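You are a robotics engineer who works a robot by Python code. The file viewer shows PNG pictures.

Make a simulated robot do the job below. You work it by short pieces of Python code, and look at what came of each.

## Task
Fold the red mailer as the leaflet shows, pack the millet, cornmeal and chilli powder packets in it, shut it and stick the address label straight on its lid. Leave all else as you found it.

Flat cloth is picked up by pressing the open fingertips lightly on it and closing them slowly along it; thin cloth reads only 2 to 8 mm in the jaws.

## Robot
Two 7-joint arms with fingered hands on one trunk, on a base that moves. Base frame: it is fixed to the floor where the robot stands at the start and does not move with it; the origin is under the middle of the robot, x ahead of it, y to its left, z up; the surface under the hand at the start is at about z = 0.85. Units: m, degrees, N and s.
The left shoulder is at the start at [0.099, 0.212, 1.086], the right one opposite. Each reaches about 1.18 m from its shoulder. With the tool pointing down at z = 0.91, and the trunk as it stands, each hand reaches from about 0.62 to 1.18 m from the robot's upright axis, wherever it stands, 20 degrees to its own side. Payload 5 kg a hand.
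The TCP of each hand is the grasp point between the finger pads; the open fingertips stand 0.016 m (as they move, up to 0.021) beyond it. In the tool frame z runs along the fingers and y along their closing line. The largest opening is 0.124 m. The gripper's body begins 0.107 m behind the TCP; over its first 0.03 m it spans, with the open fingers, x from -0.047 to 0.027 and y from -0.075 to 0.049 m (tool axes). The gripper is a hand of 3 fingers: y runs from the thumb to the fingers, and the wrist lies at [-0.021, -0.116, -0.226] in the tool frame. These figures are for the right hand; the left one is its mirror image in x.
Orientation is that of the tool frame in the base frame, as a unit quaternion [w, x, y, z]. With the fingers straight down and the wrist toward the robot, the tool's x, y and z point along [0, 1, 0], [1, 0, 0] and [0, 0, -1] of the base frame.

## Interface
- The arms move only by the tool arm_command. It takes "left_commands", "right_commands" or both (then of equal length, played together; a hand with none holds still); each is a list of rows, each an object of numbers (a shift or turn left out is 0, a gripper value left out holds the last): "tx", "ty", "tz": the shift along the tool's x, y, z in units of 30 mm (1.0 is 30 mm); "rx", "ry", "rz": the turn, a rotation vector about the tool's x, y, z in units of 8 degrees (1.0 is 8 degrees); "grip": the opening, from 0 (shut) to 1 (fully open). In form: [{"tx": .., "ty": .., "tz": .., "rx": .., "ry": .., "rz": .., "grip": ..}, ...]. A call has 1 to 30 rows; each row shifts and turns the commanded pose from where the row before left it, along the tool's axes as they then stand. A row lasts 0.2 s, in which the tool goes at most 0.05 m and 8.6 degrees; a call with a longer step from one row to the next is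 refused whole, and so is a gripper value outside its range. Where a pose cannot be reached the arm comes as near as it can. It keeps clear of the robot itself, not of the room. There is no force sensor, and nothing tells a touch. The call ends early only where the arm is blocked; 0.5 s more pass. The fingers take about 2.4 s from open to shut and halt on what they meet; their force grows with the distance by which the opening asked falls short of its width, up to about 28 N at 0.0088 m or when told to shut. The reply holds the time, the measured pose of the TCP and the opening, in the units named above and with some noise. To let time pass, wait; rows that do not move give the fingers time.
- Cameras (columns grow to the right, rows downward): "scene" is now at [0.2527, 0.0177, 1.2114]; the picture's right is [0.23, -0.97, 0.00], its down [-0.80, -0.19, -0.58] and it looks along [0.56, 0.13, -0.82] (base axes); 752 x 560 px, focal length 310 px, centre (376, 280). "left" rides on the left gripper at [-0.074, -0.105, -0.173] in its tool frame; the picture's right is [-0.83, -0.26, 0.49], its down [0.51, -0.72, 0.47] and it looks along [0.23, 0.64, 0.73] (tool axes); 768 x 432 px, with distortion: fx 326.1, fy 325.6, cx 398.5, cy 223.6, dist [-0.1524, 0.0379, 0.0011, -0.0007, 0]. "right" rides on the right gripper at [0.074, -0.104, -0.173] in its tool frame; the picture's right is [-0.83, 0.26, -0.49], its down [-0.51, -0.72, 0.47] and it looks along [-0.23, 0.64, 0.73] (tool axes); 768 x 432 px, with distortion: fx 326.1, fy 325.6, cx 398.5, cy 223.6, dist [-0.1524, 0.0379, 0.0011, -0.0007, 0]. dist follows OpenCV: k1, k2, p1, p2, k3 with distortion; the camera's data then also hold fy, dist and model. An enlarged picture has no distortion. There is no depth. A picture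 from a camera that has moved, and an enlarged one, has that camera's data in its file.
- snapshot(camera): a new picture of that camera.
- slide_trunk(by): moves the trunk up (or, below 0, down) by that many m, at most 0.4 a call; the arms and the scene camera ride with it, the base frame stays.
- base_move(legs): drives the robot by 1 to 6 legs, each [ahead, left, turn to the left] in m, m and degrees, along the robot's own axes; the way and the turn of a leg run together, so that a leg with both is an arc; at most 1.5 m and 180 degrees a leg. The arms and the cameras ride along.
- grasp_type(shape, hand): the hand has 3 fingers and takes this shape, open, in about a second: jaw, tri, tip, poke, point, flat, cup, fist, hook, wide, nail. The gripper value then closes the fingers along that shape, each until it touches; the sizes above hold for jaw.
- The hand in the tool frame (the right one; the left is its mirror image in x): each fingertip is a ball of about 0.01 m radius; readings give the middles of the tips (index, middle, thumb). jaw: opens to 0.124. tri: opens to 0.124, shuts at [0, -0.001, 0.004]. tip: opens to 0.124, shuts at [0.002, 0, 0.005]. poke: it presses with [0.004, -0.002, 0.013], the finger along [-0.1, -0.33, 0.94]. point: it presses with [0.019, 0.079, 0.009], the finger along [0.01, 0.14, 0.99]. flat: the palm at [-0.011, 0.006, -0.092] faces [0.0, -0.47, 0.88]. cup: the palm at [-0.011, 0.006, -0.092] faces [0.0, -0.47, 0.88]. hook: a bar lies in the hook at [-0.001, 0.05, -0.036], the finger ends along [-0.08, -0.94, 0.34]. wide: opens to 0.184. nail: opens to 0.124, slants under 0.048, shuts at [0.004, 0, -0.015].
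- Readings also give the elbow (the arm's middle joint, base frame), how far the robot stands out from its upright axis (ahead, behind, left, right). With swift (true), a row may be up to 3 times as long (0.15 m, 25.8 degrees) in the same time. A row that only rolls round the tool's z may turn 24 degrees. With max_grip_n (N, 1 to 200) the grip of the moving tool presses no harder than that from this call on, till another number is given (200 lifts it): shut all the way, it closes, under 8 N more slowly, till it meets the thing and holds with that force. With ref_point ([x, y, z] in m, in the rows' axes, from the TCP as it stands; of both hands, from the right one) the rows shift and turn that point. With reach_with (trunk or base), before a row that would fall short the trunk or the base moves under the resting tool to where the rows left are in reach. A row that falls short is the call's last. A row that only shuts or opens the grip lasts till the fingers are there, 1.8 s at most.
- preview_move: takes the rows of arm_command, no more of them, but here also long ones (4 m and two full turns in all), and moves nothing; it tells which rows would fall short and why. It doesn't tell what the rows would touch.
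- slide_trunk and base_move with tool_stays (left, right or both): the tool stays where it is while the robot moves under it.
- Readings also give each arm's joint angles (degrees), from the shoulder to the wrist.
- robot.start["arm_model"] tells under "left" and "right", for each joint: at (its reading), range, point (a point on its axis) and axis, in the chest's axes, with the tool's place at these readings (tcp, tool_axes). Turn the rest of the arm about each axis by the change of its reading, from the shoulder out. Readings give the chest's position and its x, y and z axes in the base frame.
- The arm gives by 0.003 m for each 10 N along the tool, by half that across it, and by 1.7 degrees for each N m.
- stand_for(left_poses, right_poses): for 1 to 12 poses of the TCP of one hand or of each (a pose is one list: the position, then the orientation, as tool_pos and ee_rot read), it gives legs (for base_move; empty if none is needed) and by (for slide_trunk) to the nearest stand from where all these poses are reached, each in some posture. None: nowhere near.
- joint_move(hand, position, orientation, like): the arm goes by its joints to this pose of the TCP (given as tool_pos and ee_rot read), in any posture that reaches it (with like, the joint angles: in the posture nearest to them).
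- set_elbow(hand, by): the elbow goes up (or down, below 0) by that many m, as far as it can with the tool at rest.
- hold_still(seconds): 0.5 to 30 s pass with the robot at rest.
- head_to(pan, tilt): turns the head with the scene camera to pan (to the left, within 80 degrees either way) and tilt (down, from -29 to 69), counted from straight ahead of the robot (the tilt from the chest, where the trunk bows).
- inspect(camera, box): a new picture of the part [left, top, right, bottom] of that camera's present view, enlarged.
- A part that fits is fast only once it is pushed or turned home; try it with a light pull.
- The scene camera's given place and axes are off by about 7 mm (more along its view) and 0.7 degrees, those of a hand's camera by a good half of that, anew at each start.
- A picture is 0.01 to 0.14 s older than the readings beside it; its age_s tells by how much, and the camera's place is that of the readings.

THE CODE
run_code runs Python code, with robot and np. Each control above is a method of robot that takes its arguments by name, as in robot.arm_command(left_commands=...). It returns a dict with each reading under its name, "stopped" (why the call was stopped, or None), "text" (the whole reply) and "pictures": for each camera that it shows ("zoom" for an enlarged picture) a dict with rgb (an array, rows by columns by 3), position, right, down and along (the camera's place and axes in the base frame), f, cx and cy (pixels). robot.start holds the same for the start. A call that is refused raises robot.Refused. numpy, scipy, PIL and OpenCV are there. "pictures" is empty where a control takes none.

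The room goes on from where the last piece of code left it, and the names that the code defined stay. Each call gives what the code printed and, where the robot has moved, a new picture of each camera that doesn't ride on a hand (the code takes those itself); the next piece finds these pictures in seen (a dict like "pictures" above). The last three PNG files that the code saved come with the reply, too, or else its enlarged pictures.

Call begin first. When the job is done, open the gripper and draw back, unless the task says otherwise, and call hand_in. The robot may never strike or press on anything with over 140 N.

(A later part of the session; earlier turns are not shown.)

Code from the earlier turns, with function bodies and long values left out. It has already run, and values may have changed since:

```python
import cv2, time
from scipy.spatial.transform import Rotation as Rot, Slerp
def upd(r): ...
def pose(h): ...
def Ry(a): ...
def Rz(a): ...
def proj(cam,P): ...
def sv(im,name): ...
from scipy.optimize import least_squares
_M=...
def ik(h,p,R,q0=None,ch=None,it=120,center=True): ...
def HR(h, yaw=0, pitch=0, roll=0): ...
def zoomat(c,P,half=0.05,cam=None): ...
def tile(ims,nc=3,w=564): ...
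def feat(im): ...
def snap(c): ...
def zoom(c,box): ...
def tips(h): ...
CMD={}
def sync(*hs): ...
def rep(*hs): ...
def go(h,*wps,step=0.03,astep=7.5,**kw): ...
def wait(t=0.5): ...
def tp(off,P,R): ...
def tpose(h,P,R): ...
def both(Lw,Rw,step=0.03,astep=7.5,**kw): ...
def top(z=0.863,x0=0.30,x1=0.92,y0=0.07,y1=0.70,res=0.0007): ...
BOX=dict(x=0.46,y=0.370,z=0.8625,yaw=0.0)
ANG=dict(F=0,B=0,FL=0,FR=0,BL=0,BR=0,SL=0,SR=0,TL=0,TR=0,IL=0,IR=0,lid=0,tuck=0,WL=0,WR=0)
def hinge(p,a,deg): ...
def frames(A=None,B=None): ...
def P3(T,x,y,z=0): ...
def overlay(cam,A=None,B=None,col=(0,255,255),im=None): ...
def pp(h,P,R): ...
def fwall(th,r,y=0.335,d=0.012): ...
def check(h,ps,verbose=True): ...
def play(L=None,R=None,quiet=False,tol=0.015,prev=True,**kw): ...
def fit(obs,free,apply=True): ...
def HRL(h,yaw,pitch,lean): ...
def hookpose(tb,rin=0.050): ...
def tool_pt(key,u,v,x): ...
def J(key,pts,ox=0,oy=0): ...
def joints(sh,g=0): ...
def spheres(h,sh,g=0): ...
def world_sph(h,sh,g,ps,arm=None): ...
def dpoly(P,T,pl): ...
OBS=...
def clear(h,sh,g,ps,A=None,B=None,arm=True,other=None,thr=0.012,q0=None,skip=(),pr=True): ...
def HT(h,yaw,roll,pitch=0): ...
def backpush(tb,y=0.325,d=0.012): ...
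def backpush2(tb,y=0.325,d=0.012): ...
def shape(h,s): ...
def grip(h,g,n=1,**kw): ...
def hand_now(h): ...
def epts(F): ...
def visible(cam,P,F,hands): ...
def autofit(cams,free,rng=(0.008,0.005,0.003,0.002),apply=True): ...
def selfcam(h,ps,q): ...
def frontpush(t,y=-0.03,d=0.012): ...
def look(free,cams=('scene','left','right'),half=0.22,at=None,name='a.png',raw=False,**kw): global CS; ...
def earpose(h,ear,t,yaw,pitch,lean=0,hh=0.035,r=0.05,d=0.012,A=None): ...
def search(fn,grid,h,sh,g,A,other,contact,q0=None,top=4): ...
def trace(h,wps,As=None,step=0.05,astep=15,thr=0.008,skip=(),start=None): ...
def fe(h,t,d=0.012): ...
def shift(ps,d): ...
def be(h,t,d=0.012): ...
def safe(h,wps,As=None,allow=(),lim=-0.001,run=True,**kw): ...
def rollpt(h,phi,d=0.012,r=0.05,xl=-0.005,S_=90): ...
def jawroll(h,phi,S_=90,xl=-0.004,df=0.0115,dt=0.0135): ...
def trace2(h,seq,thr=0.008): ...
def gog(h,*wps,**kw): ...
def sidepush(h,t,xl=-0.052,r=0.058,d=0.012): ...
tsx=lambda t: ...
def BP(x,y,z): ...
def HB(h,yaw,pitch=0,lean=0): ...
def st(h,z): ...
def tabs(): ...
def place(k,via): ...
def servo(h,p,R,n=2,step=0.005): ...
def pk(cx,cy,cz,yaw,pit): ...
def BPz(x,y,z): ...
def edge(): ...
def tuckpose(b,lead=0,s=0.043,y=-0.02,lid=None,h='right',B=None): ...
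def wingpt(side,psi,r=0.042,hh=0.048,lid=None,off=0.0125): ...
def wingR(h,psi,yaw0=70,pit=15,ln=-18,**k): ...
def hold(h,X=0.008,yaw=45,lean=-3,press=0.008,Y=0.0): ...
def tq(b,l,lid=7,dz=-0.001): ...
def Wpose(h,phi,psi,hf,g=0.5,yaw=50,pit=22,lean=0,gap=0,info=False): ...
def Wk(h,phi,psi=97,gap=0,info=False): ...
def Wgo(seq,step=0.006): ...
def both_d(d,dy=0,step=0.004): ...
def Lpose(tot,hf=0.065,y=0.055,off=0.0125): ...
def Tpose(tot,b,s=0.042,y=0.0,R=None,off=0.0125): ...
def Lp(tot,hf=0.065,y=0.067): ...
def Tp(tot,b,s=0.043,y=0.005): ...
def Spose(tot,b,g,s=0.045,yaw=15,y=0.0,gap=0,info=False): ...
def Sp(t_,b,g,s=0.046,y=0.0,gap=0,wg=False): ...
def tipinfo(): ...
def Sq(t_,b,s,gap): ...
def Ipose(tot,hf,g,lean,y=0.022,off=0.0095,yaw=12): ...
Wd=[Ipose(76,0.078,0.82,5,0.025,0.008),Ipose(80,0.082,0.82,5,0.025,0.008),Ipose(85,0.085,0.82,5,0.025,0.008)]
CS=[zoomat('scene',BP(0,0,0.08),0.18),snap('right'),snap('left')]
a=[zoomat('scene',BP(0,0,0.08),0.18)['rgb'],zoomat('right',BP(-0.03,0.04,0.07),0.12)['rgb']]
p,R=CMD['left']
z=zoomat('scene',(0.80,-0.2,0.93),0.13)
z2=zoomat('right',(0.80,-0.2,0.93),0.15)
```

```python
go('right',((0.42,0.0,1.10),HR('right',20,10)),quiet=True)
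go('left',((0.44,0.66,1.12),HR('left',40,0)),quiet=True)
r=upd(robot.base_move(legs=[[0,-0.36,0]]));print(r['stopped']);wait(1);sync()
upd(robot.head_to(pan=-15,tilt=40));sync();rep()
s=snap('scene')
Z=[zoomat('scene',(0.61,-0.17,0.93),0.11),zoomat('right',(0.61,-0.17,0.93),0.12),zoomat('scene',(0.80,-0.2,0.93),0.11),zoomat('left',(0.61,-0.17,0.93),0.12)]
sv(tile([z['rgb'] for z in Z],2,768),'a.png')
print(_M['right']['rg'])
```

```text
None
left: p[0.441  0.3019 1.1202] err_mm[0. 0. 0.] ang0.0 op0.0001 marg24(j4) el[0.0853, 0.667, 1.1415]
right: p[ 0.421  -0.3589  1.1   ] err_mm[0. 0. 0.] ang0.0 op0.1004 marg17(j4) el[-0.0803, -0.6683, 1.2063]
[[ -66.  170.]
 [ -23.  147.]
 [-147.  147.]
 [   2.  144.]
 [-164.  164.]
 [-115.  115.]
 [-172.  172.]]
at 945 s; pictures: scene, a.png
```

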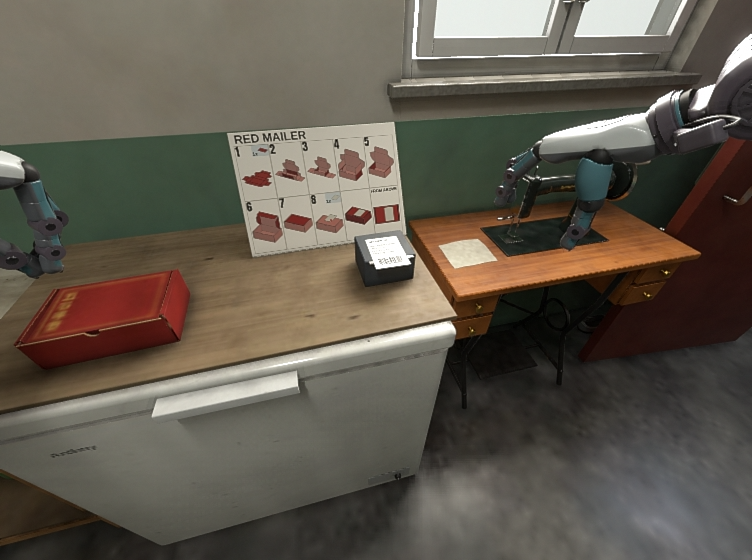

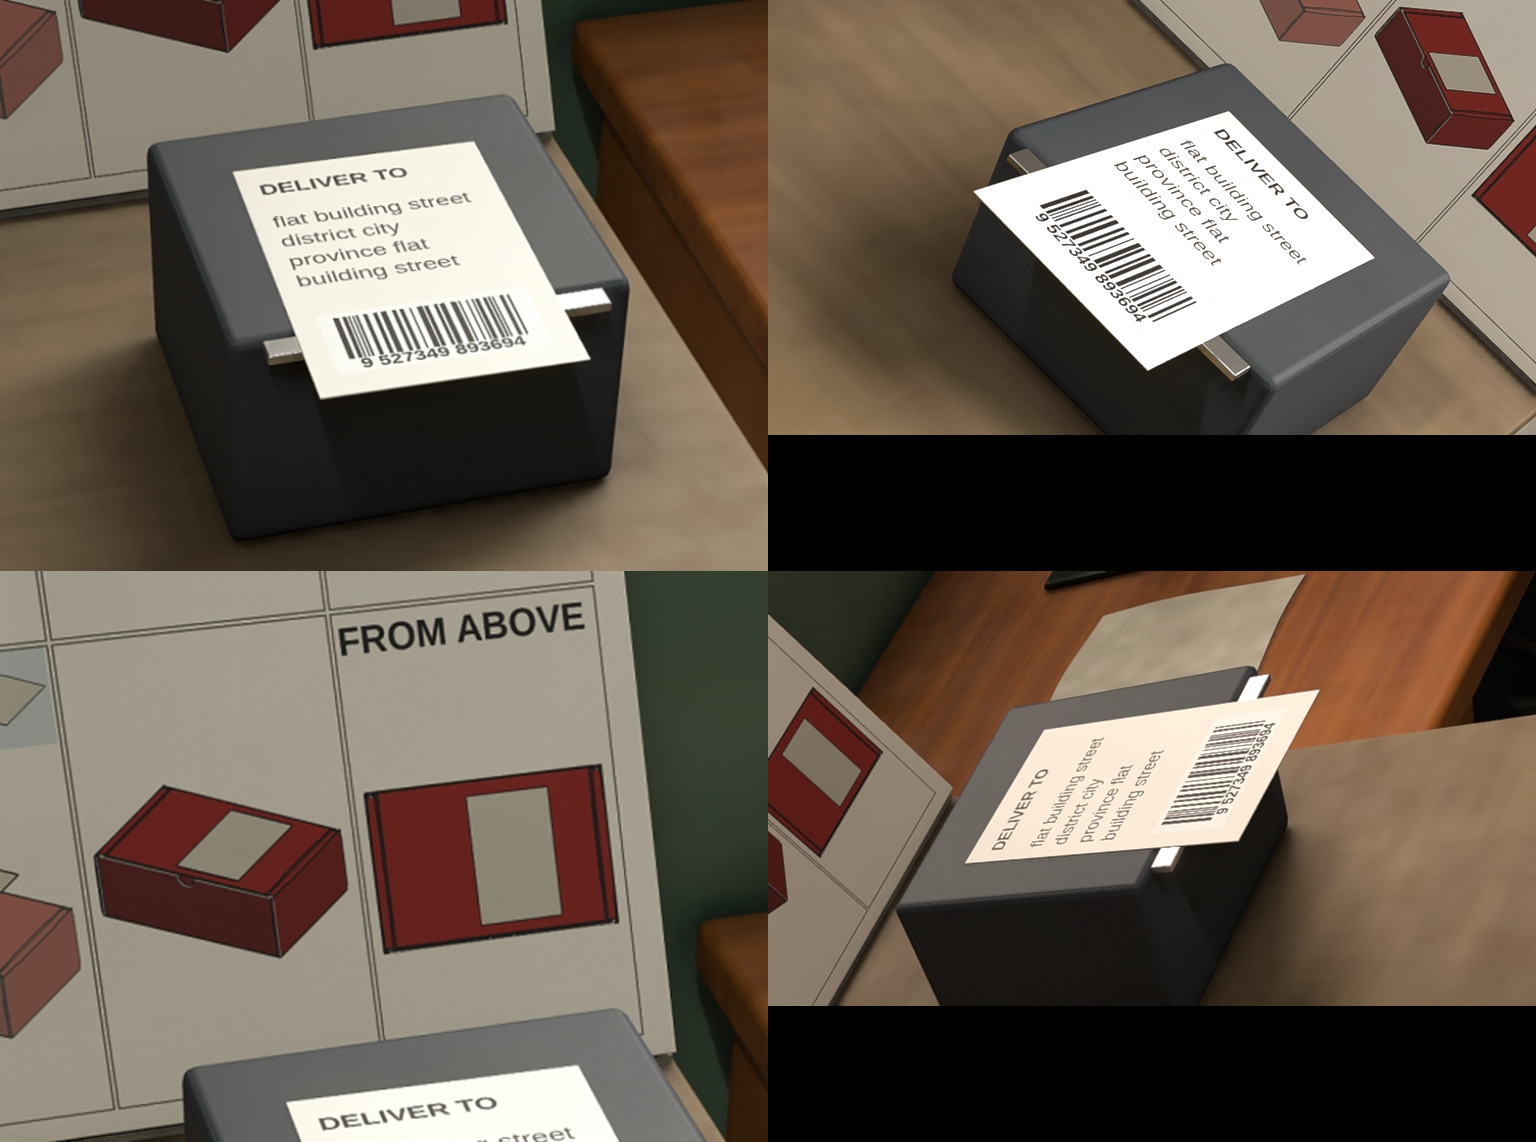

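```python
print([z['rgb'].shape for z in Z])
k=[z['rgb'].shape[1]/768 for z in Z]
obs={'BL':[(233,171),(461,111),(198,292)],'BR':[(474,141),(606,258),(275,158)],'FR':[(591,359),(379,371),(552,119)],'FL':[(322,399),(206,191),(471,270)],
'barL':[(271,355),(238,156),(406,293)],'barR':[(611,301),(468,376),(502,104)]}
def tri3(cams,uvs):
    f=lambda P:np.concatenate([proj(c,P)[0]-uv for c,uv in zip(cams,uvs)])
    s=least_squares(f,[0.6,-0.17,0.93]);return s.x,np.abs(s.fun).max()
LC={}
for n,o in obs.items():
    P,e=tri3([Z[0],Z[1],Z[3]],[np.array(o[0])*k[0],np.array(o[1])*k[1],np.array(o[2])*k[3]]);LC[n]=P;print(n,np.round(P,4),round(e,1))
print('w',np.linalg.norm(LC['FL']-LC['FR']),np.linalg.norm(LC['BL']-LC['BR']),'l',np.linalg.norm(LC['FL']-LC['BL']),np.linalg.norm(LC['FR']-LC['BR']))
d=LC['BL']+LC['BR']-LC['FL']-LC['FR'];print('yaw',np.degrees(np.arctan2(d[1],d[0])))
Hm=cv2.getPerspectiveTransform(np.float32([(364,792),(601,764),(619,922),(385,954)]),np.float32([(0.072,0.109),(0.072,-0.109),(-0.072,-0.109),(-0.072,0.109)]))
q=cv2.perspectiveTransform(np.float32([[(466,797),(547,787),(563,915),(482,925)]]),Hm)[0];print(np.round(q,4),q.mean(0))
```

```text
[(560, 752, 3), (435, 768, 3), (560, 752, 3), (435, 768, 3)]
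BL [ 0.6696 -0.1402  0.9363] 2.0
BR [ 0.6681 -0.2162  0.9361] 1.5
FR [ 0.5538 -0.2135  0.9359] 2.7
FL [ 0.5555 -0.1375  0.9361] 1.9
barL [ 0.5763 -0.1288  0.9362] 4.6
barR [ 0.5783 -0.2284  0.9354] 3.1
w 0.07607178387333001 0.07604379514040853 l 0.114150350512016 0.11433106830515685
yaw -1.3594076800363297
[[ 0.057   0.0185]
 [ 0.0573 -0.0565]
 [-0.0588 -0.0574]
 [-0.058   0.0183]] [-0.0006096  -0.01926019]
at 945 s; pictures: none, as the robot has not moved
```

```python
OBS['printer']=([0.585,-0.24,0.8],[0.70,-0.117,0.935]);OBS['bar']=([0.576,-0.229,0.93],[0.585,-0.128,0.936]);OBS['label']=([0.5547,-0.215,0.9355],[0.669,-0.138,0.9365])
grip('right',0.2,2)
Rg=Rz(-1.3)@HR('right',0,82)
pg=np.array([0.5605,-0.1745,0.9363])
Wg=[((0.46,-0.25,1.03),HR('right',10,45)),(pg+[-0.05,0,0.012],Rg),(pg+[-0.03,0,0],Rg)]
w=trace('right',Wg+[(pg,Rg)],thr=0.02)
assert all(v>0 for v,i in w.values())
go('right',*Wg)
servo('right',pg+[-0.02,0,0],Rg,n=2)
Z=[zoomat('scene',(0.56,-0.17,0.93),0.09),zoomat('right',(0.56,-0.17,0.935),0.07),zoomat('left',(0.56,-0.17,0.93),0.09)]
sv(tile([z['rgb'] for z in Z],2,768),'a.png');print(tips('right'))
```

```text
trace right: marg1.0 ep0 cam0.053 label/itip:10@3 label/ttip:10@3 label/mtip:10@3 bar/ttip:11@3 bar/itip:11@3 bar/mtip:12@3 printer/ttip:13@3 freezer/flange:14@3 label/idip:15@3 label/t3:16@3 printer/itip:16@3 printer/mtip:18@3 label/i2:19@3 bar/idip:19@3
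right: p[ 0.5329 -0.1738  0.9345] err_mm[ 2.4  0.7 -1.8] ang0.1 op0.0243 marg23(j4) el[0.004, -0.5278, 0.8555]
right: p[ 0.5408 -0.1736  0.9363] err_mm[ 2.3 -0.  -1.3] ang0.1 op0.0243 marg24(j4) el[0.0082, -0.523, 0.8534]
[[ 0.54866744 -0.16610947  0.95734722]
 [ 0.54803129 -0.18990125  0.95742694]
 [ 0.54019972 -0.17415427  0.91335894]]
at 952 s; pictures: scene, a.png
```

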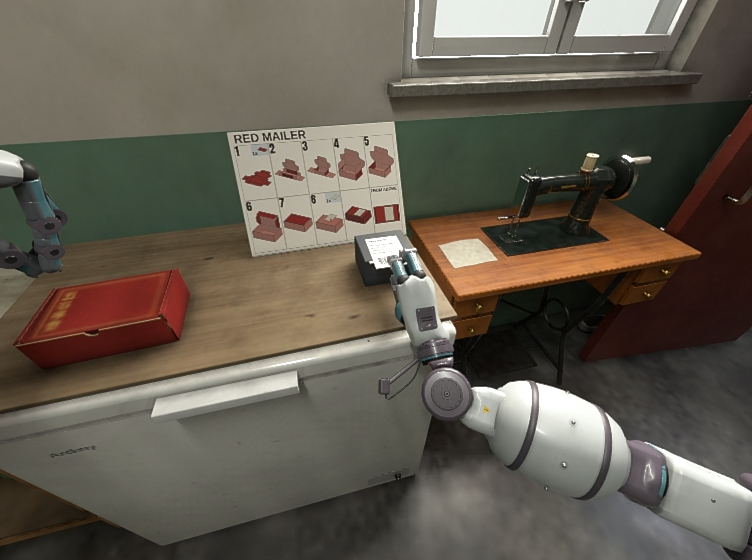

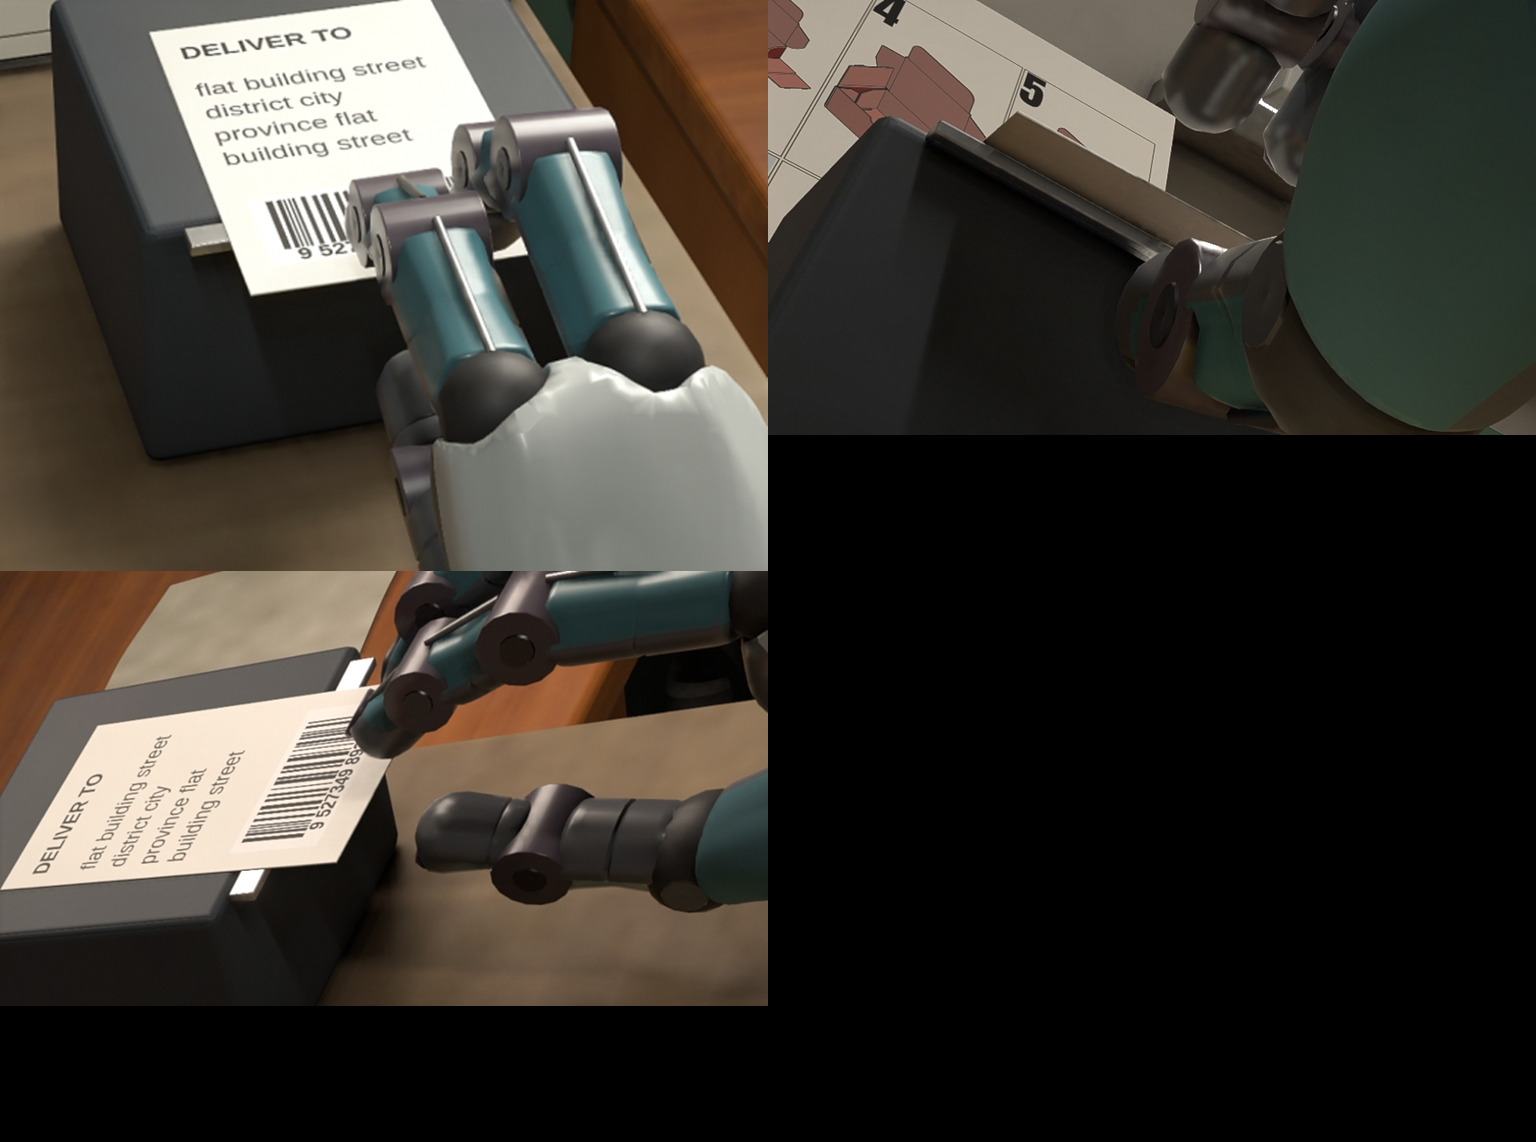

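```python
servo('right',pg+[0.001,0,0],Rg,n=2,step=0.005)
print(tips('right'))
grip('right',0.09,2,max_grip_n=10)
grip('right',0,2,max_grip_n=10);wait(0.5)
rep('right');print(tips('right'))
Z=[zoomat('scene',(0.59,-0.17,0.93),0.11),zoomat('right',(0.56,-0.17,0.935),0.07),zoomat('left',(0.58,-0.17,0.93),0.11)]
sv(tile([z['rgb'] for z in Z],2,768),'a.png')
```

```text
right: p[ 0.563  -0.1749  0.9369] err_mm[ 1.8  0.3 -0.6] ang0.1 op0.0243 marg26(j4) el[0.0211, -0.5167, 0.8526]
[[ 0.57086744 -0.16740947  0.95794722]
 [ 0.57023129 -0.19120125  0.95802694]
 [ 0.56239972 -0.17545427  0.91395894]]
right: p[ 0.563  -0.175   0.9374] err_mm[ 1.8  0.2 -0.1] ang0.2 op0.0 marg26(j4) el[0.0211, -0.5167, 0.8526]
[[ 0.56914056 -0.16745981  0.94373554]
 [ 0.56854806 -0.18985347  0.94492419]
 [ 0.56436575 -0.17552371  0.92861817]]
at 956 s; pictures: scene, a.png
```

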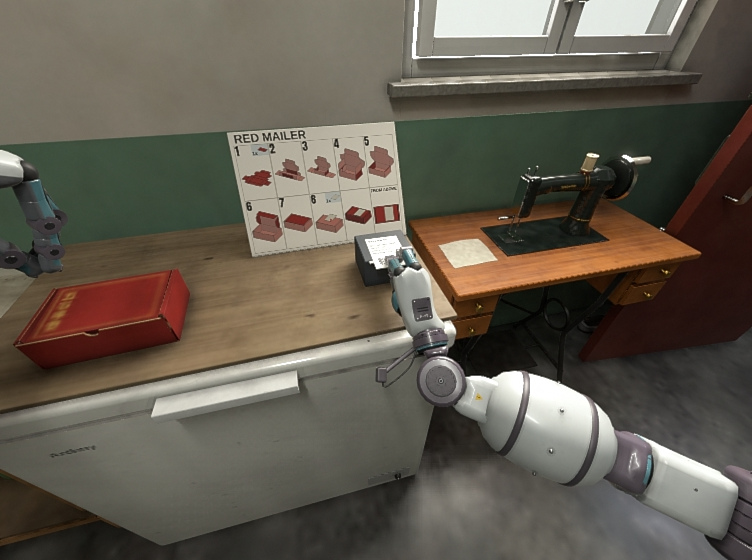

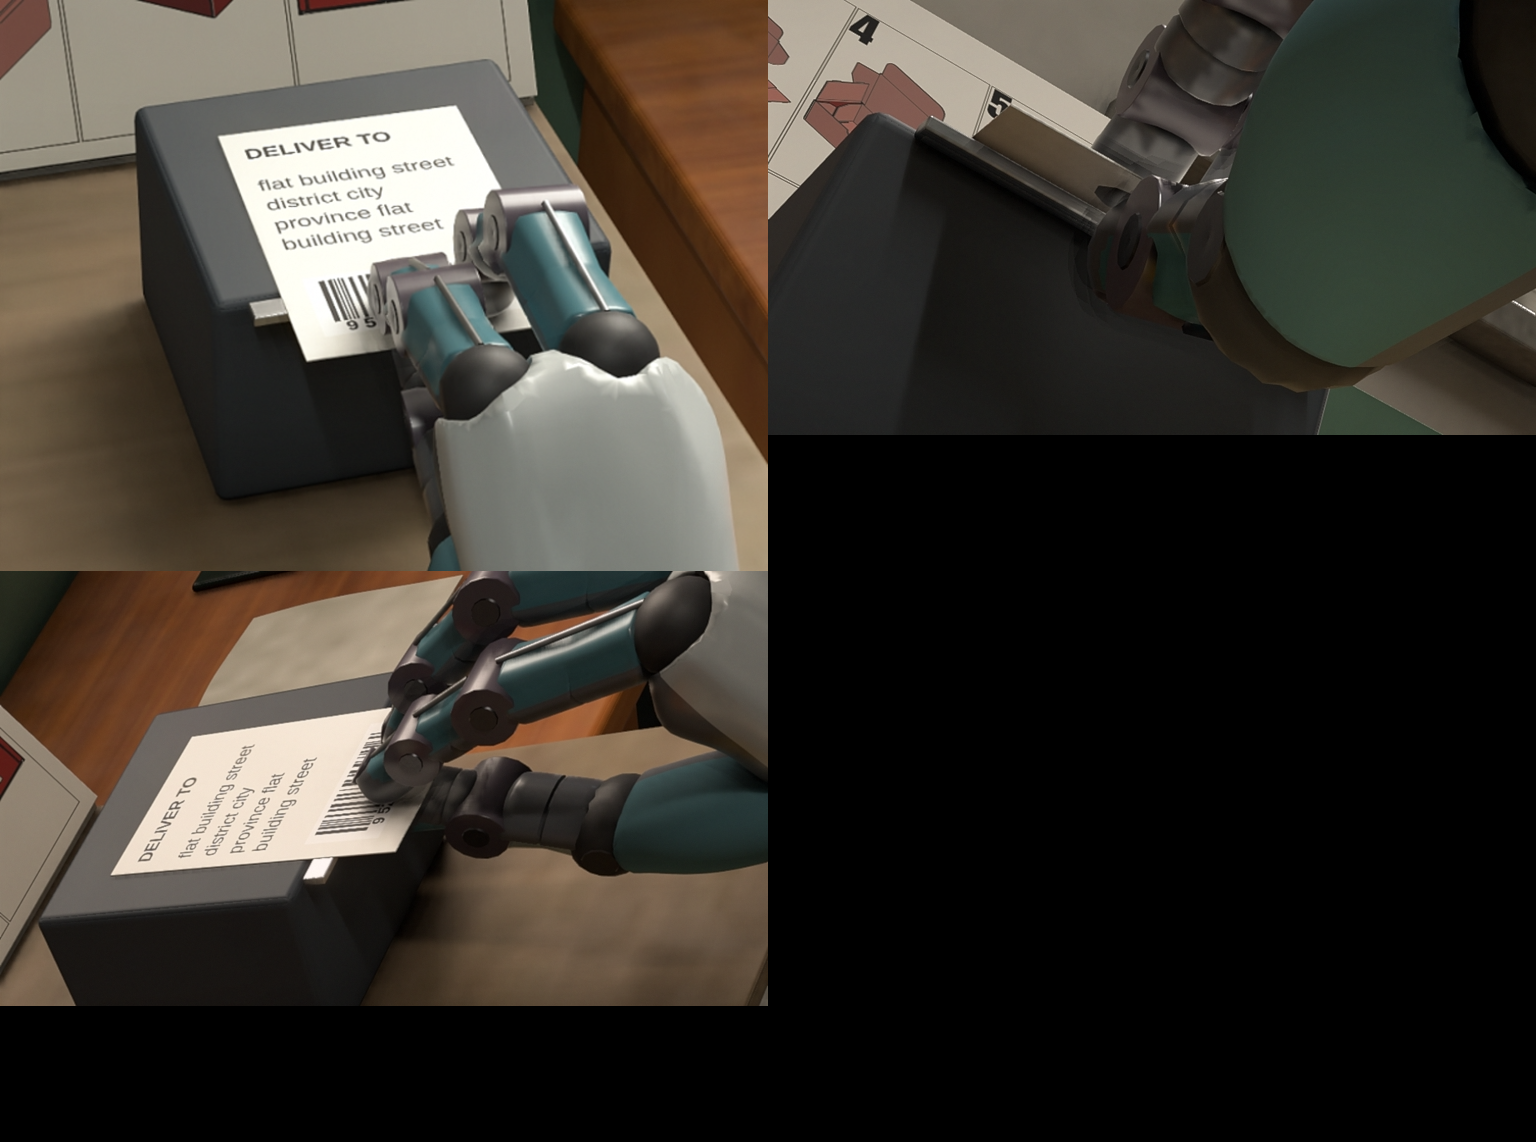

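```python
p=CMD['right'][0]
go('right',(p+[-0.006,0,0.004],Rg),(p+[-0.015,0,0.015],Rg),step=0.002)
Z=[zoomat('scene',(0.59,-0.17,0.93),0.11),zoomat('right',(0.58,-0.17,0.945),0.09),zoomat('left',(0.58,-0.17,0.93),0.11)]
sv(tile([z['rgb'] for z in Z],2,768),'a.png');print(tips('right'))
```

```text
right: p[ 0.5485 -0.1741  0.9518] err_mm[ 2.3  1.1 -0.7] ang0.2 op0.0 marg23(j4) el[0.0173, -0.5229, 0.8564]
[[ 0.55464056 -0.16655981  0.95813554]
 [ 0.55290673 -0.18882269  0.95766881]
 [ 0.54986575 -0.17462371  0.94301817]]
at 959 s; pictures: scene, a.png
```

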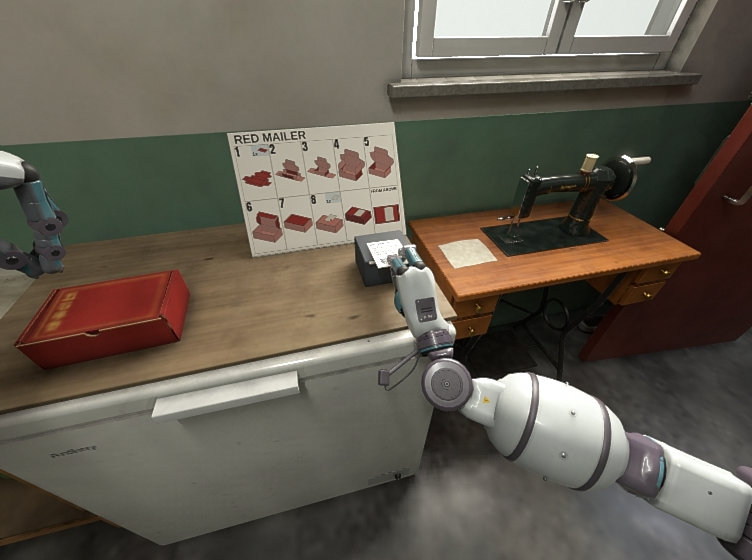

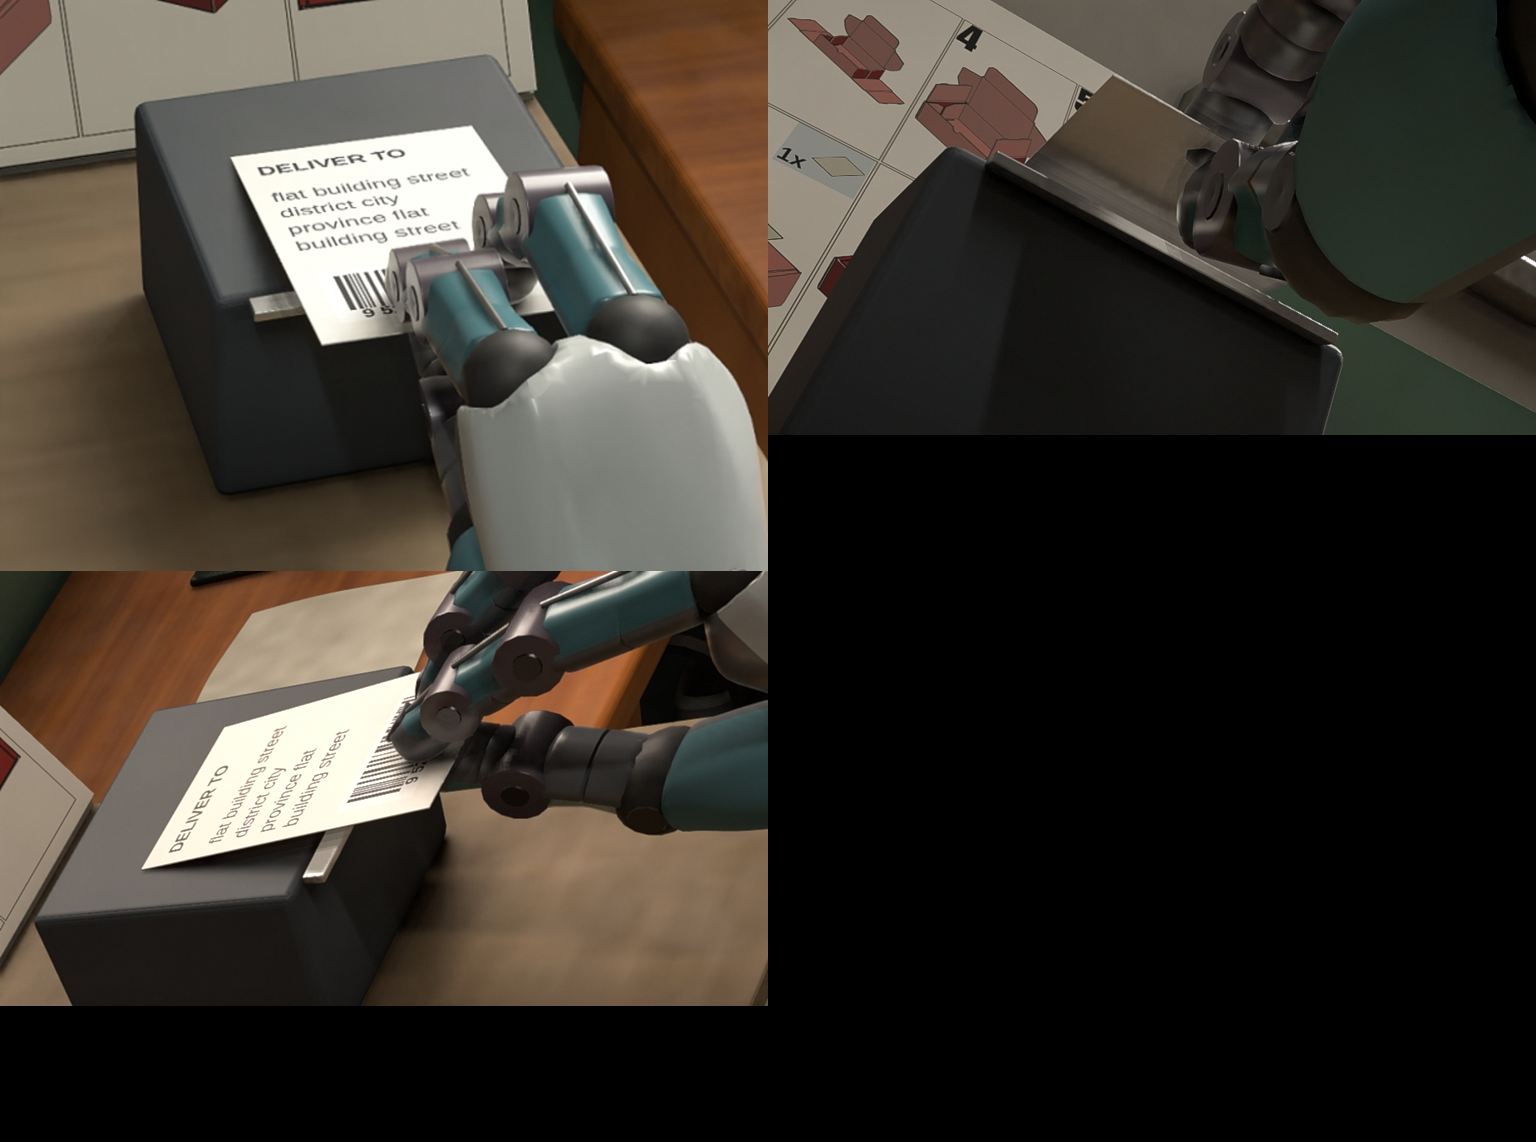

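```python
p=CMD['right'][0]
go('right',(p+[-0.003,0,0.055],Rg),step=0.005)
wait(1)
def labelquad(c):
    im=c['rgb'].astype(int);m=((im.min(2)>175)).astype(np.uint8)
    m=cv2.morphologyEx(m,cv2.MORPH_CLOSE,np.ones((9,9),np.uint8))
    n,lab,st,_=cv2.connectedComponentsWithStats(m);i=1+st[1:,4].argmax();return (lab==i).astype(np.uint8)
pc=pose('right')[0]+[0.045,0,-0.008]
Z=[zoomat('scene',pc,0.11),zoomat('right',pc,0.11),zoomat('left',pc,0.11)]
sv(tile([z['rgb'] for z in Z],2,768),'a.png');print(tips('right'))
```

```text
right: p[ 0.5443 -0.1737  1.0068] err_mm[ 1.1  1.5 -0.7] ang0.2 op0.0 marg18(j4) el[0.0274, -0.5288, 0.8711]
[[ 0.55043809 -0.1661486   1.01302456]
 [ 0.55005428 -0.18884615  1.01327664]
 [ 0.5456493  -0.17421954  0.99791538]]
at 963 s; pictures: scene, a.png
```

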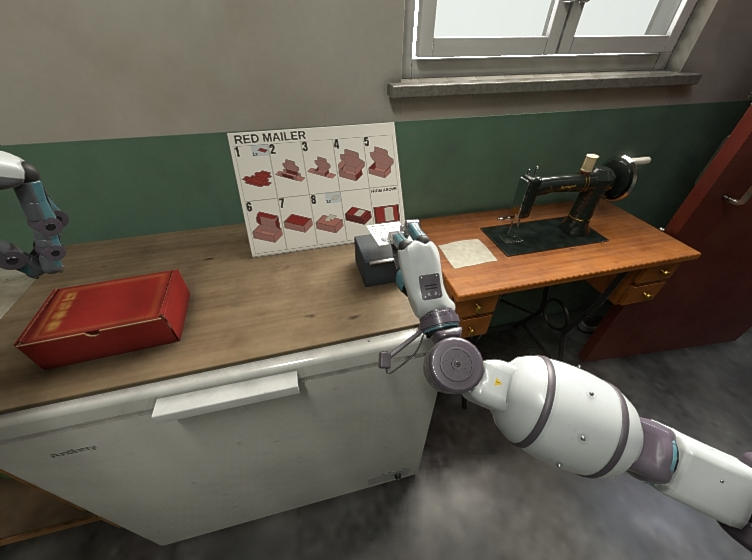

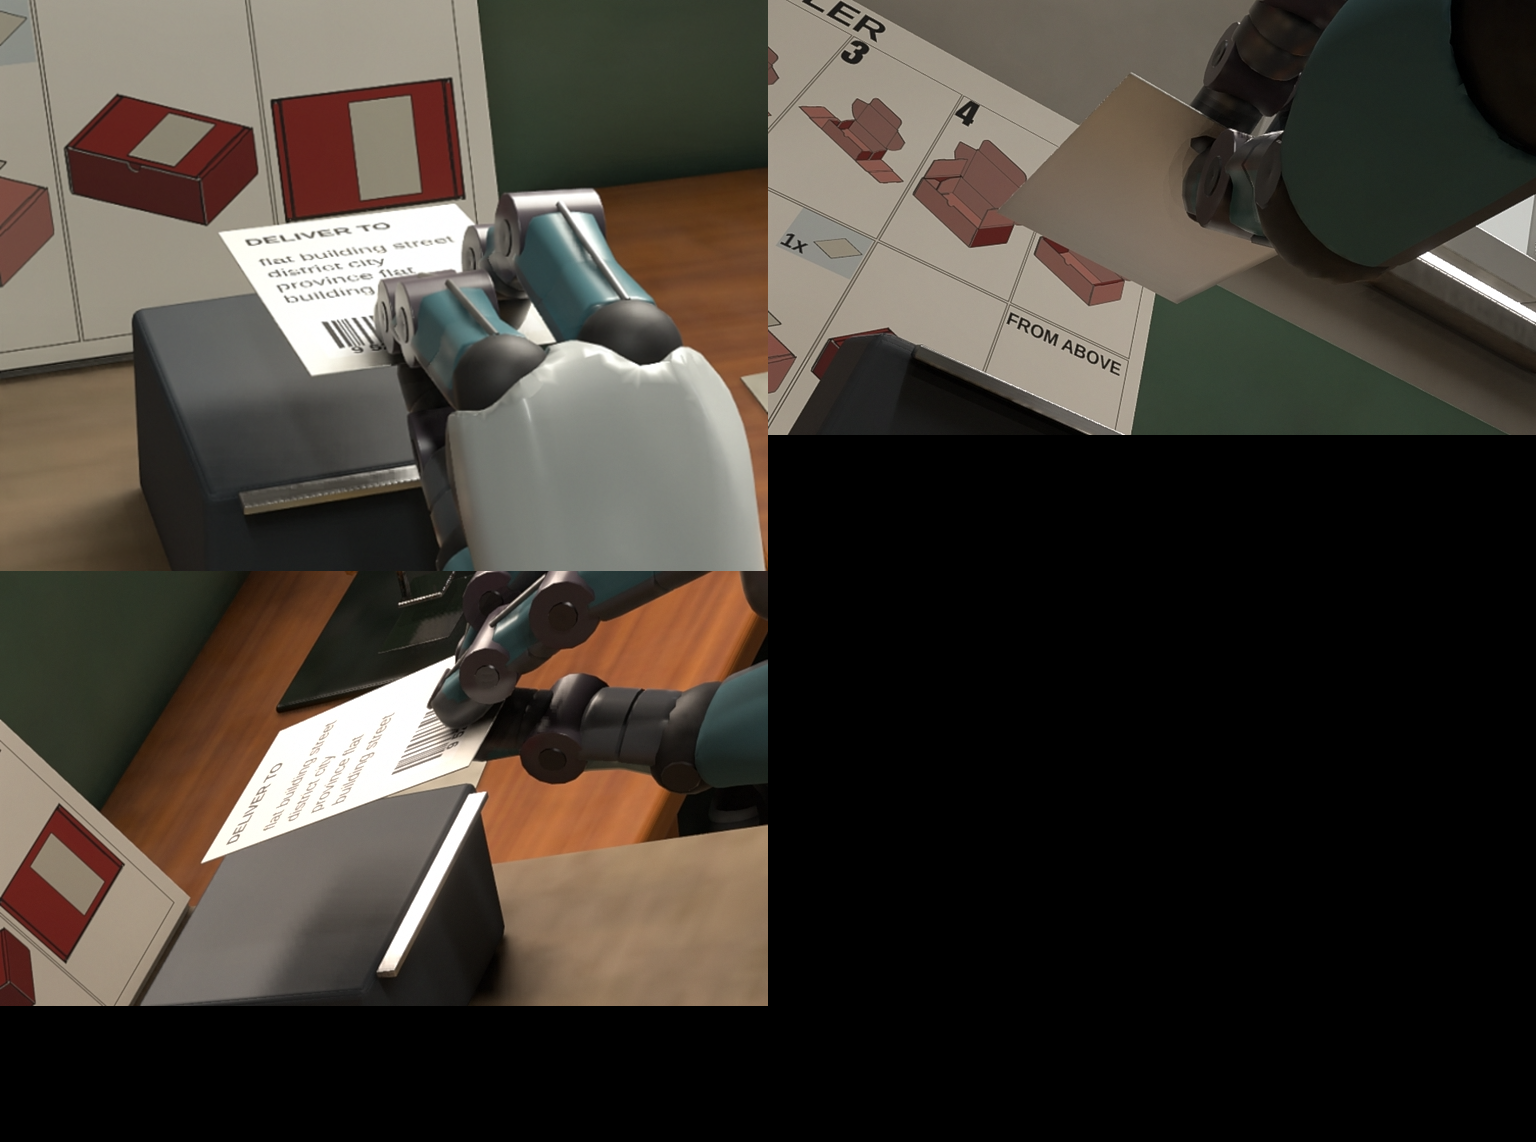

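```python
LQ={'BL':(0.057,0.038,0),'BR':(0.057,-0.038,0),'FR':(-0.057,-0.038,0),'FL':(-0.057,0.038,0)}
def fitlabel(obs,p0,R0):
    def f(x):
        R=Rot.from_rotvec(x[3:]).as_matrix()@R0;return np.concatenate([proj(c,p0+x[:3]+R@np.array(LQ[n]))[0]-np.array(uv)*c['rgb'].shape[1]/768 for c,n,uv in obs])
    s=least_squares(f,np.zeros(6));R=Rot.from_rotvec(s.x[3:]).as_matrix()@R0
    print('label',np.round(p0+s.x[:3],4),'ypr',np.round(Rot.from_matrix(R).as_euler('ZYX',degrees=True),1),'err',np.round(np.abs(s.fun).max(),1));return p0+s.x[:3],R
pl,Rl=fitlabel([(Z[0],'BL',(219,232)),(Z[0],'BR',(459,204)),(Z[0],'FL',(310,375)),(Z[1],'FL',(364,73)),(Z[1],'BL',(232,210)),(Z[1],'BR',(410,303)),(Z[2],'BL',(201,292)),(Z[2],'BR',(280,159)),(Z[2],'FL',(467,195))],pc,Ry(15))
p,R=pose('right');LH=(R.T@(pl-p),R.T@Rl);print(LH[0])
print('tips in label',np.round((tips('right')-pl)@Rl,4))
OBS.pop('label')
r=upd(robot.base_move(legs=[[0,0.18,0],[0,0.18,0]]));print(r['stopped']);wait(1);sync()
upd(robot.head_to(pan=0,tilt=42));sync();rep()
def labelnow():
    p,R=pose('right');return p+R@LH[0],R@LH[1]
def drawlabel(c,pl,Rl,col=(0,255,0),im=None):
    im=c['rgb'].copy() if im is None else im
    cv2.polylines(im,[np.round(proj(c,np.array([pl+Rl@np.array(LQ[n]) for n in LQ]))*8).astype(np.int32)],True,col,1,cv2.LINE_AA,3);return im
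look(['x','y','yaw','lid','B'],cams=('scene','left'),at=BP(0.0,0,0.06),half=0.17,rng=(0.004,0.003,0.002),name='b.png')
pl,Rl=labelnow();Z=[zoomat(c,pl,0.11) for c in('scene','right','left')]
sv(tile([drawlabel(z,pl,Rl) for z in Z],2,768),'a.png')
```

```text
label [ 0.593  -0.1758  0.9971] ypr [-0.9 10.3  0.4] err 3.2
[-0.00093797 -0.00250804  0.04954906]
tips in label [[-0.0448  0.009   0.0079]
 [-0.0449 -0.0137  0.0083]
 [-0.0467  0.0008 -0.0077]]
None
left: p[0.4378 0.6662 1.1199] err_mm[0. 0. 0.] ang0.0 op0.0001 marg24(j4) el[0.0833, 1.0317, 1.1387]
right: p[0.5432 0.1898 1.0072] err_mm[0. 0. 0.] ang0.0 op0.0 marg18(j4) el[0.0227, -0.1647, 0.8685]
x=0.5900 y=0.3738 yaw=2.3(±0.1) lid=91.9(±0.4) B=92.0(±0.2) n 694 med 0.27
at 969 s; pictures: scene, b.png, a.png
```

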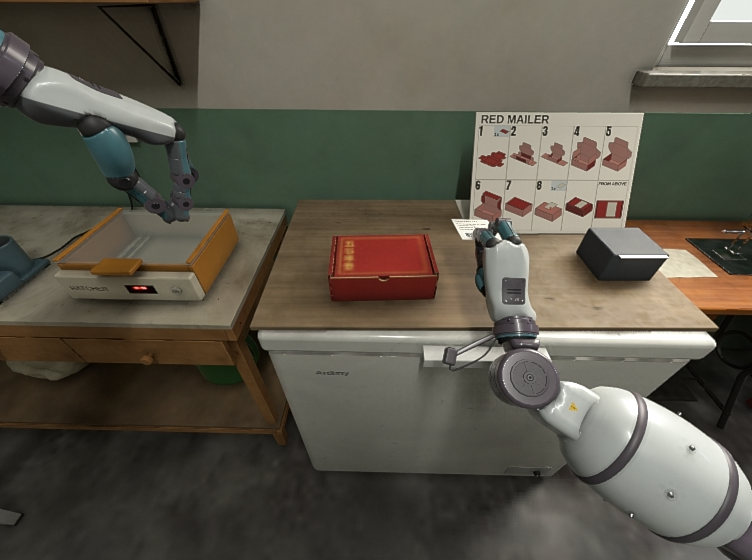

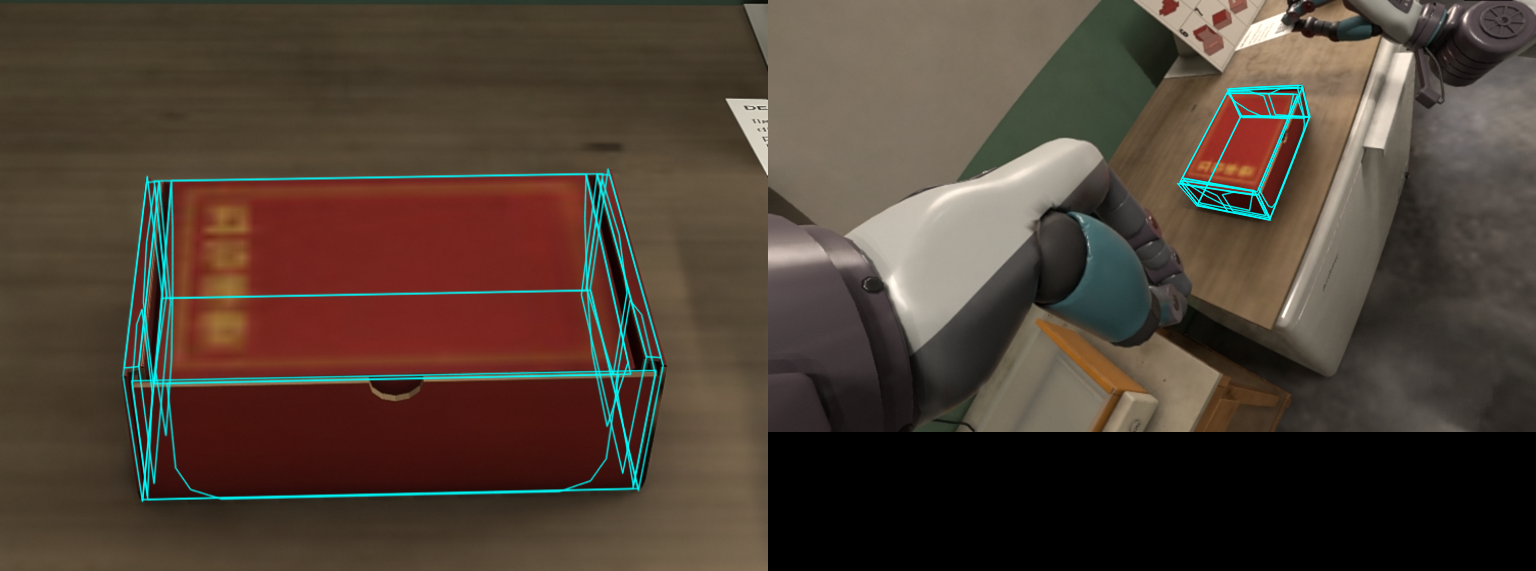

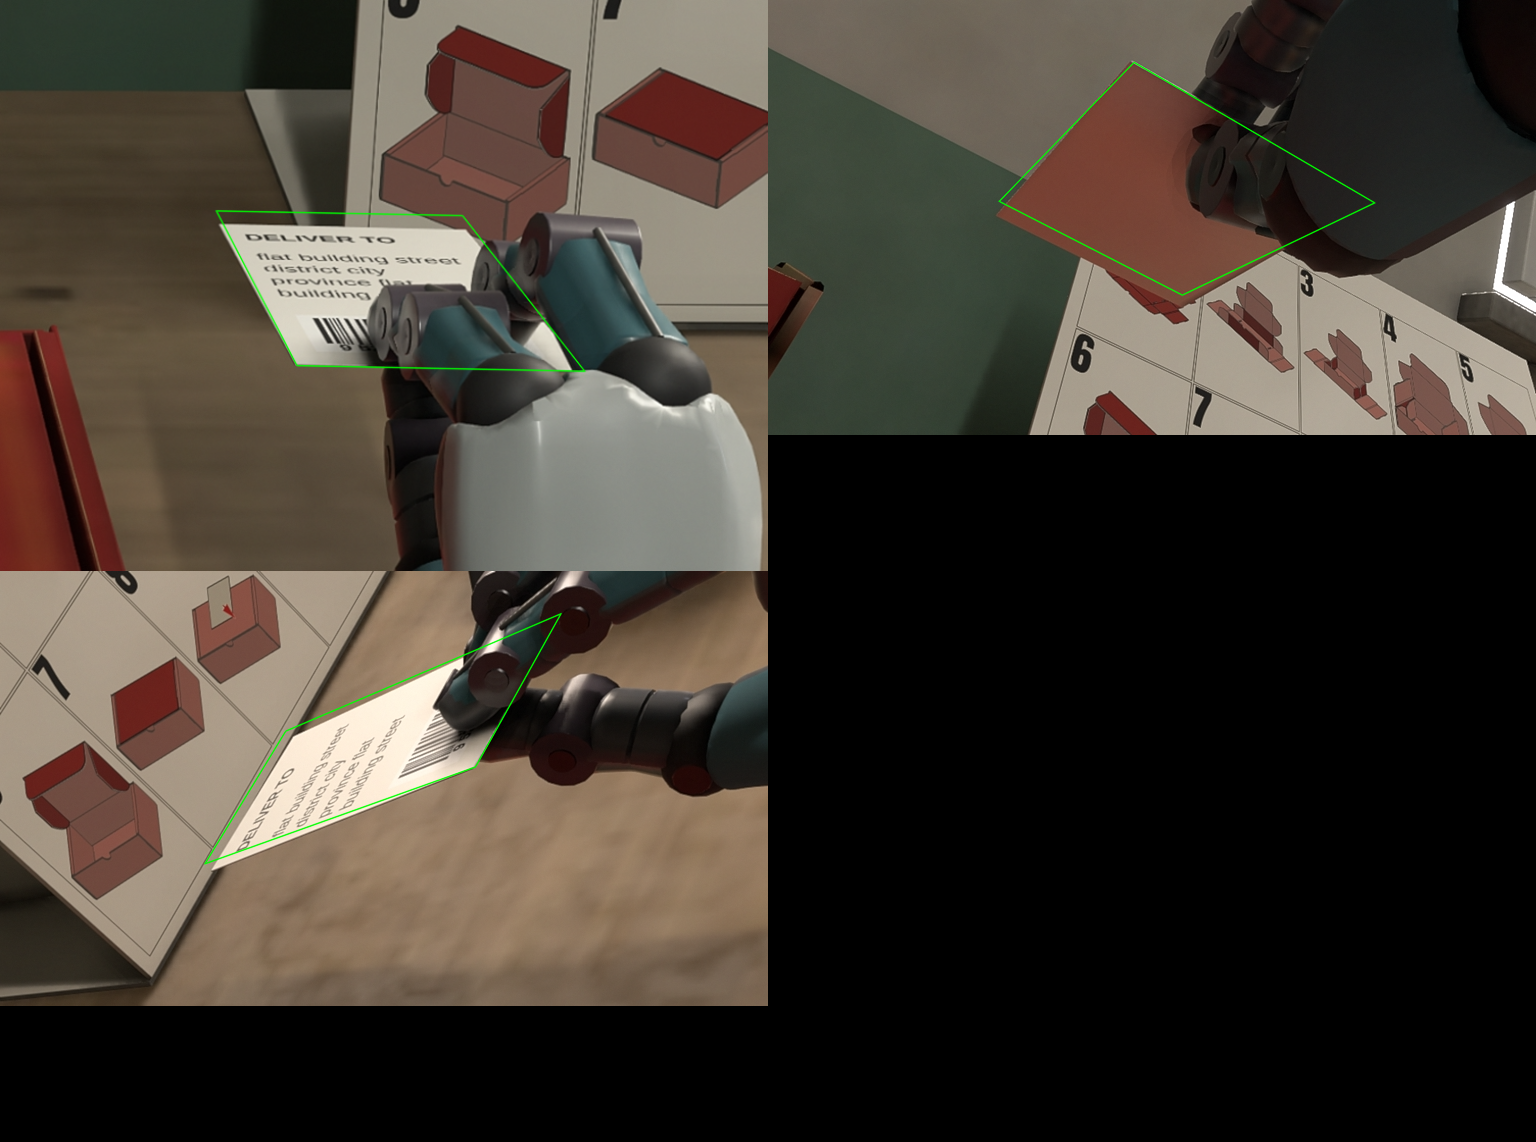

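```python
pl,Rl=fitlabel([(Z[0],'BL',(219,224)),(Z[0],'BR',(466,229)),(Z[0],'FL',(297,365)),(Z[1],'FL',(362,61)),(Z[1],'BL',(229,214)),(Z[1],'BR',(409,306)),(Z[2],'BL',(212,298)),(Z[2],'BR',(293,165)),(Z[2],'FL',(476,197))],pl,Rl)
p,R=pose('right');LH=(R.T@(pl-p),R.T@Rl)
shape('left','point');grip('left',0,1)
def far_target(): return P3(frames()['lid'],0.1515,-0.0195,-0.0018)
def labelpose(tau,dz=0):
    Rl=Rz(BOX['yaw'])@Ry(tau);pl=far_target()+[0,0,dz]-Rl@np.array([0.057,0,0]);R=Rl@LH[1].T;return (pl-R@LH[0],R)
print(far_target())
for tau in(14,17,20,23):
    ps=labelpose(tau);print(tau,np.round(ps[0],4),end='');clear('right','jaw',0.0,ps,thr=0.02);clear('right','jaw',0.08,ps,thr=0.02)
Rp_=HB('left',70,15,-8);pf=far_target()+Rz(BOX['yaw'])@np.array([-0.006,0.002,0.003+0.0105])
ps=labelpose(20);orr=world_sph('right','jaw',0,ps,ik('right',*ps)['q'])
_,s_=clear('left','point',0,pp('left',pf,Rp_),other=orr,thr=0.03);print(selfcam('left',pp('left',pf,Rp_),s_['q']))
```

```text
label [0.5911 0.1875 0.9958] ypr [-1.4 12.1  0.2] err 5.5
[0.64858041 0.35668269 0.9355935 ]
14 [0.5458 0.3536 0.9623]   ep0.0 m25 q[53, 31, -52, 119, -75, -55, 90]  F/t2:-1 F/t3:2 lid/t2:8 lid/t3:8 tuck/t2:9 tuck/t3:9 F/t1:14 lid/ttip:17
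   ep0.0 m25 q[53, 31, -52, 119, -75, -55, 90]  F/t2:-5 F/t3:-5 lid/t2:1 lid/t3:1 tuck/t2:2 tuck/t3:2 lid/ttip:10 F/t1:15
17 [0.5473 0.3537 0.9676]   ep0.0 m23 q[54, 31, -52, 121, -69, -56, 85]  F/t2:5 F/t3:8 lid/t2:14 lid/t3:14 tuck/t2:16 tuck/t3:16 F/t1:16
   ep0.0 m23 q[54, 31, -52, 121, -69, -56, 85]  F/t2:0 F/t3:1 lid/t2:8 lid/t3:8 tuck/t2:9 tuck/t3:9 lid/ttip:16 F/t1:16
20 [0.5491 0.3537 0.9729]   ep0.0 m21 q[55, 31, -51, 123, -63, -56, 80]  F/t2:12 F/t3:15 F/t1:20
   ep0.0 m21 q[55, 31, -51, 123, -63, -56, 80]  F/t2:7 F/t3:8 lid/t2:14 lid/t3:14 tuck/t2:15 tuck/t3:15 F/t1:19
23 [0.5512 0.3538 0.978 ]   ep0.0 m20 q[56, 31, -51, 124, -57, -58, 76]  F/t2:19
   ep0.0 m20 q[56, 31, -51, 124, -57, -58, 76]  F/t2:14 F/t3:14
   ep0.0 m51 q[94, 36, -55, 86, 94, -64, -27]  lid/itip:4 B/itip:10 lid/idip:13 B/idip:18 lid/m2:19 lid/mdip:19 lid/i2:21 lid/m1:21 B/m2:22
0.030857335306150577
at 971 s; pictures: scene
```

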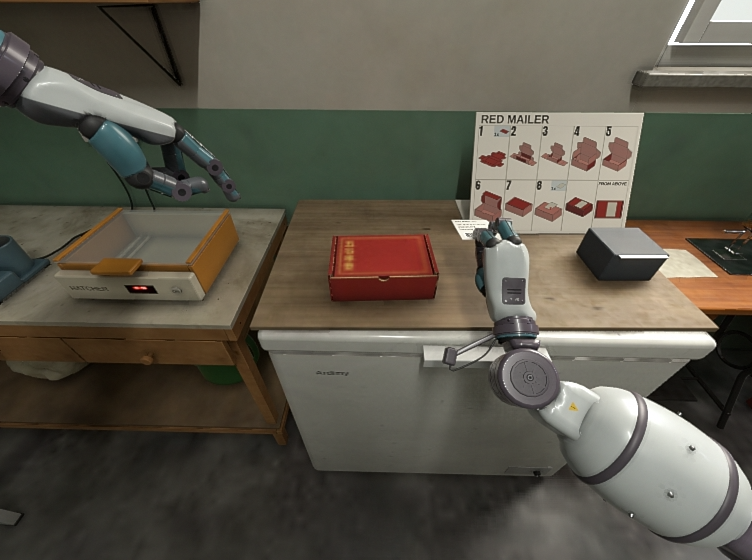

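```python
safe('left',[((0.56,0.60,1.06),HB('left',60,10)),pp('left',pf+[0.0,0.10,0.05],Rp_)],quiet=True)
ps=labelpose(18.5,0.035)
safe('right',[(ps[0]+[0,-0.08,0.005],ps[1]),ps],step=0.012,astep=3)
ps=labelpose(18.5,0.012);servo('right',ps[0],ps[1],n=2,step=0.005)
pl,Rl=labelnow();Z=[zoomat(c,pl+[0,0,-0.005],0.13) for c in('scene','right','left')]
sv(tile([overlay(z,im=drawlabel(z,pl,Rl)) for z in Z]+[Z[0]['rgb']],2,768),'a.png')
```

```text
trace left: marg28.0 ep0 cam0.019 
trace right: marg17.0 ep0 cam0.052 
right: p[0.5483 0.3531 1.005 ] err_mm[ 0.1 -0.6 -0.3] ang0.4 op0.0 marg20(j4) el[0.1043, -0.0512, 0.8111]
right: p[0.548  0.3535 0.9821] err_mm[-0.3 -1.  -0.8] ang0.3 op0.0 marg21(j4) el[0.091, -0.0506, 0.8075]
at 980 s; pictures: scene, a.png
```

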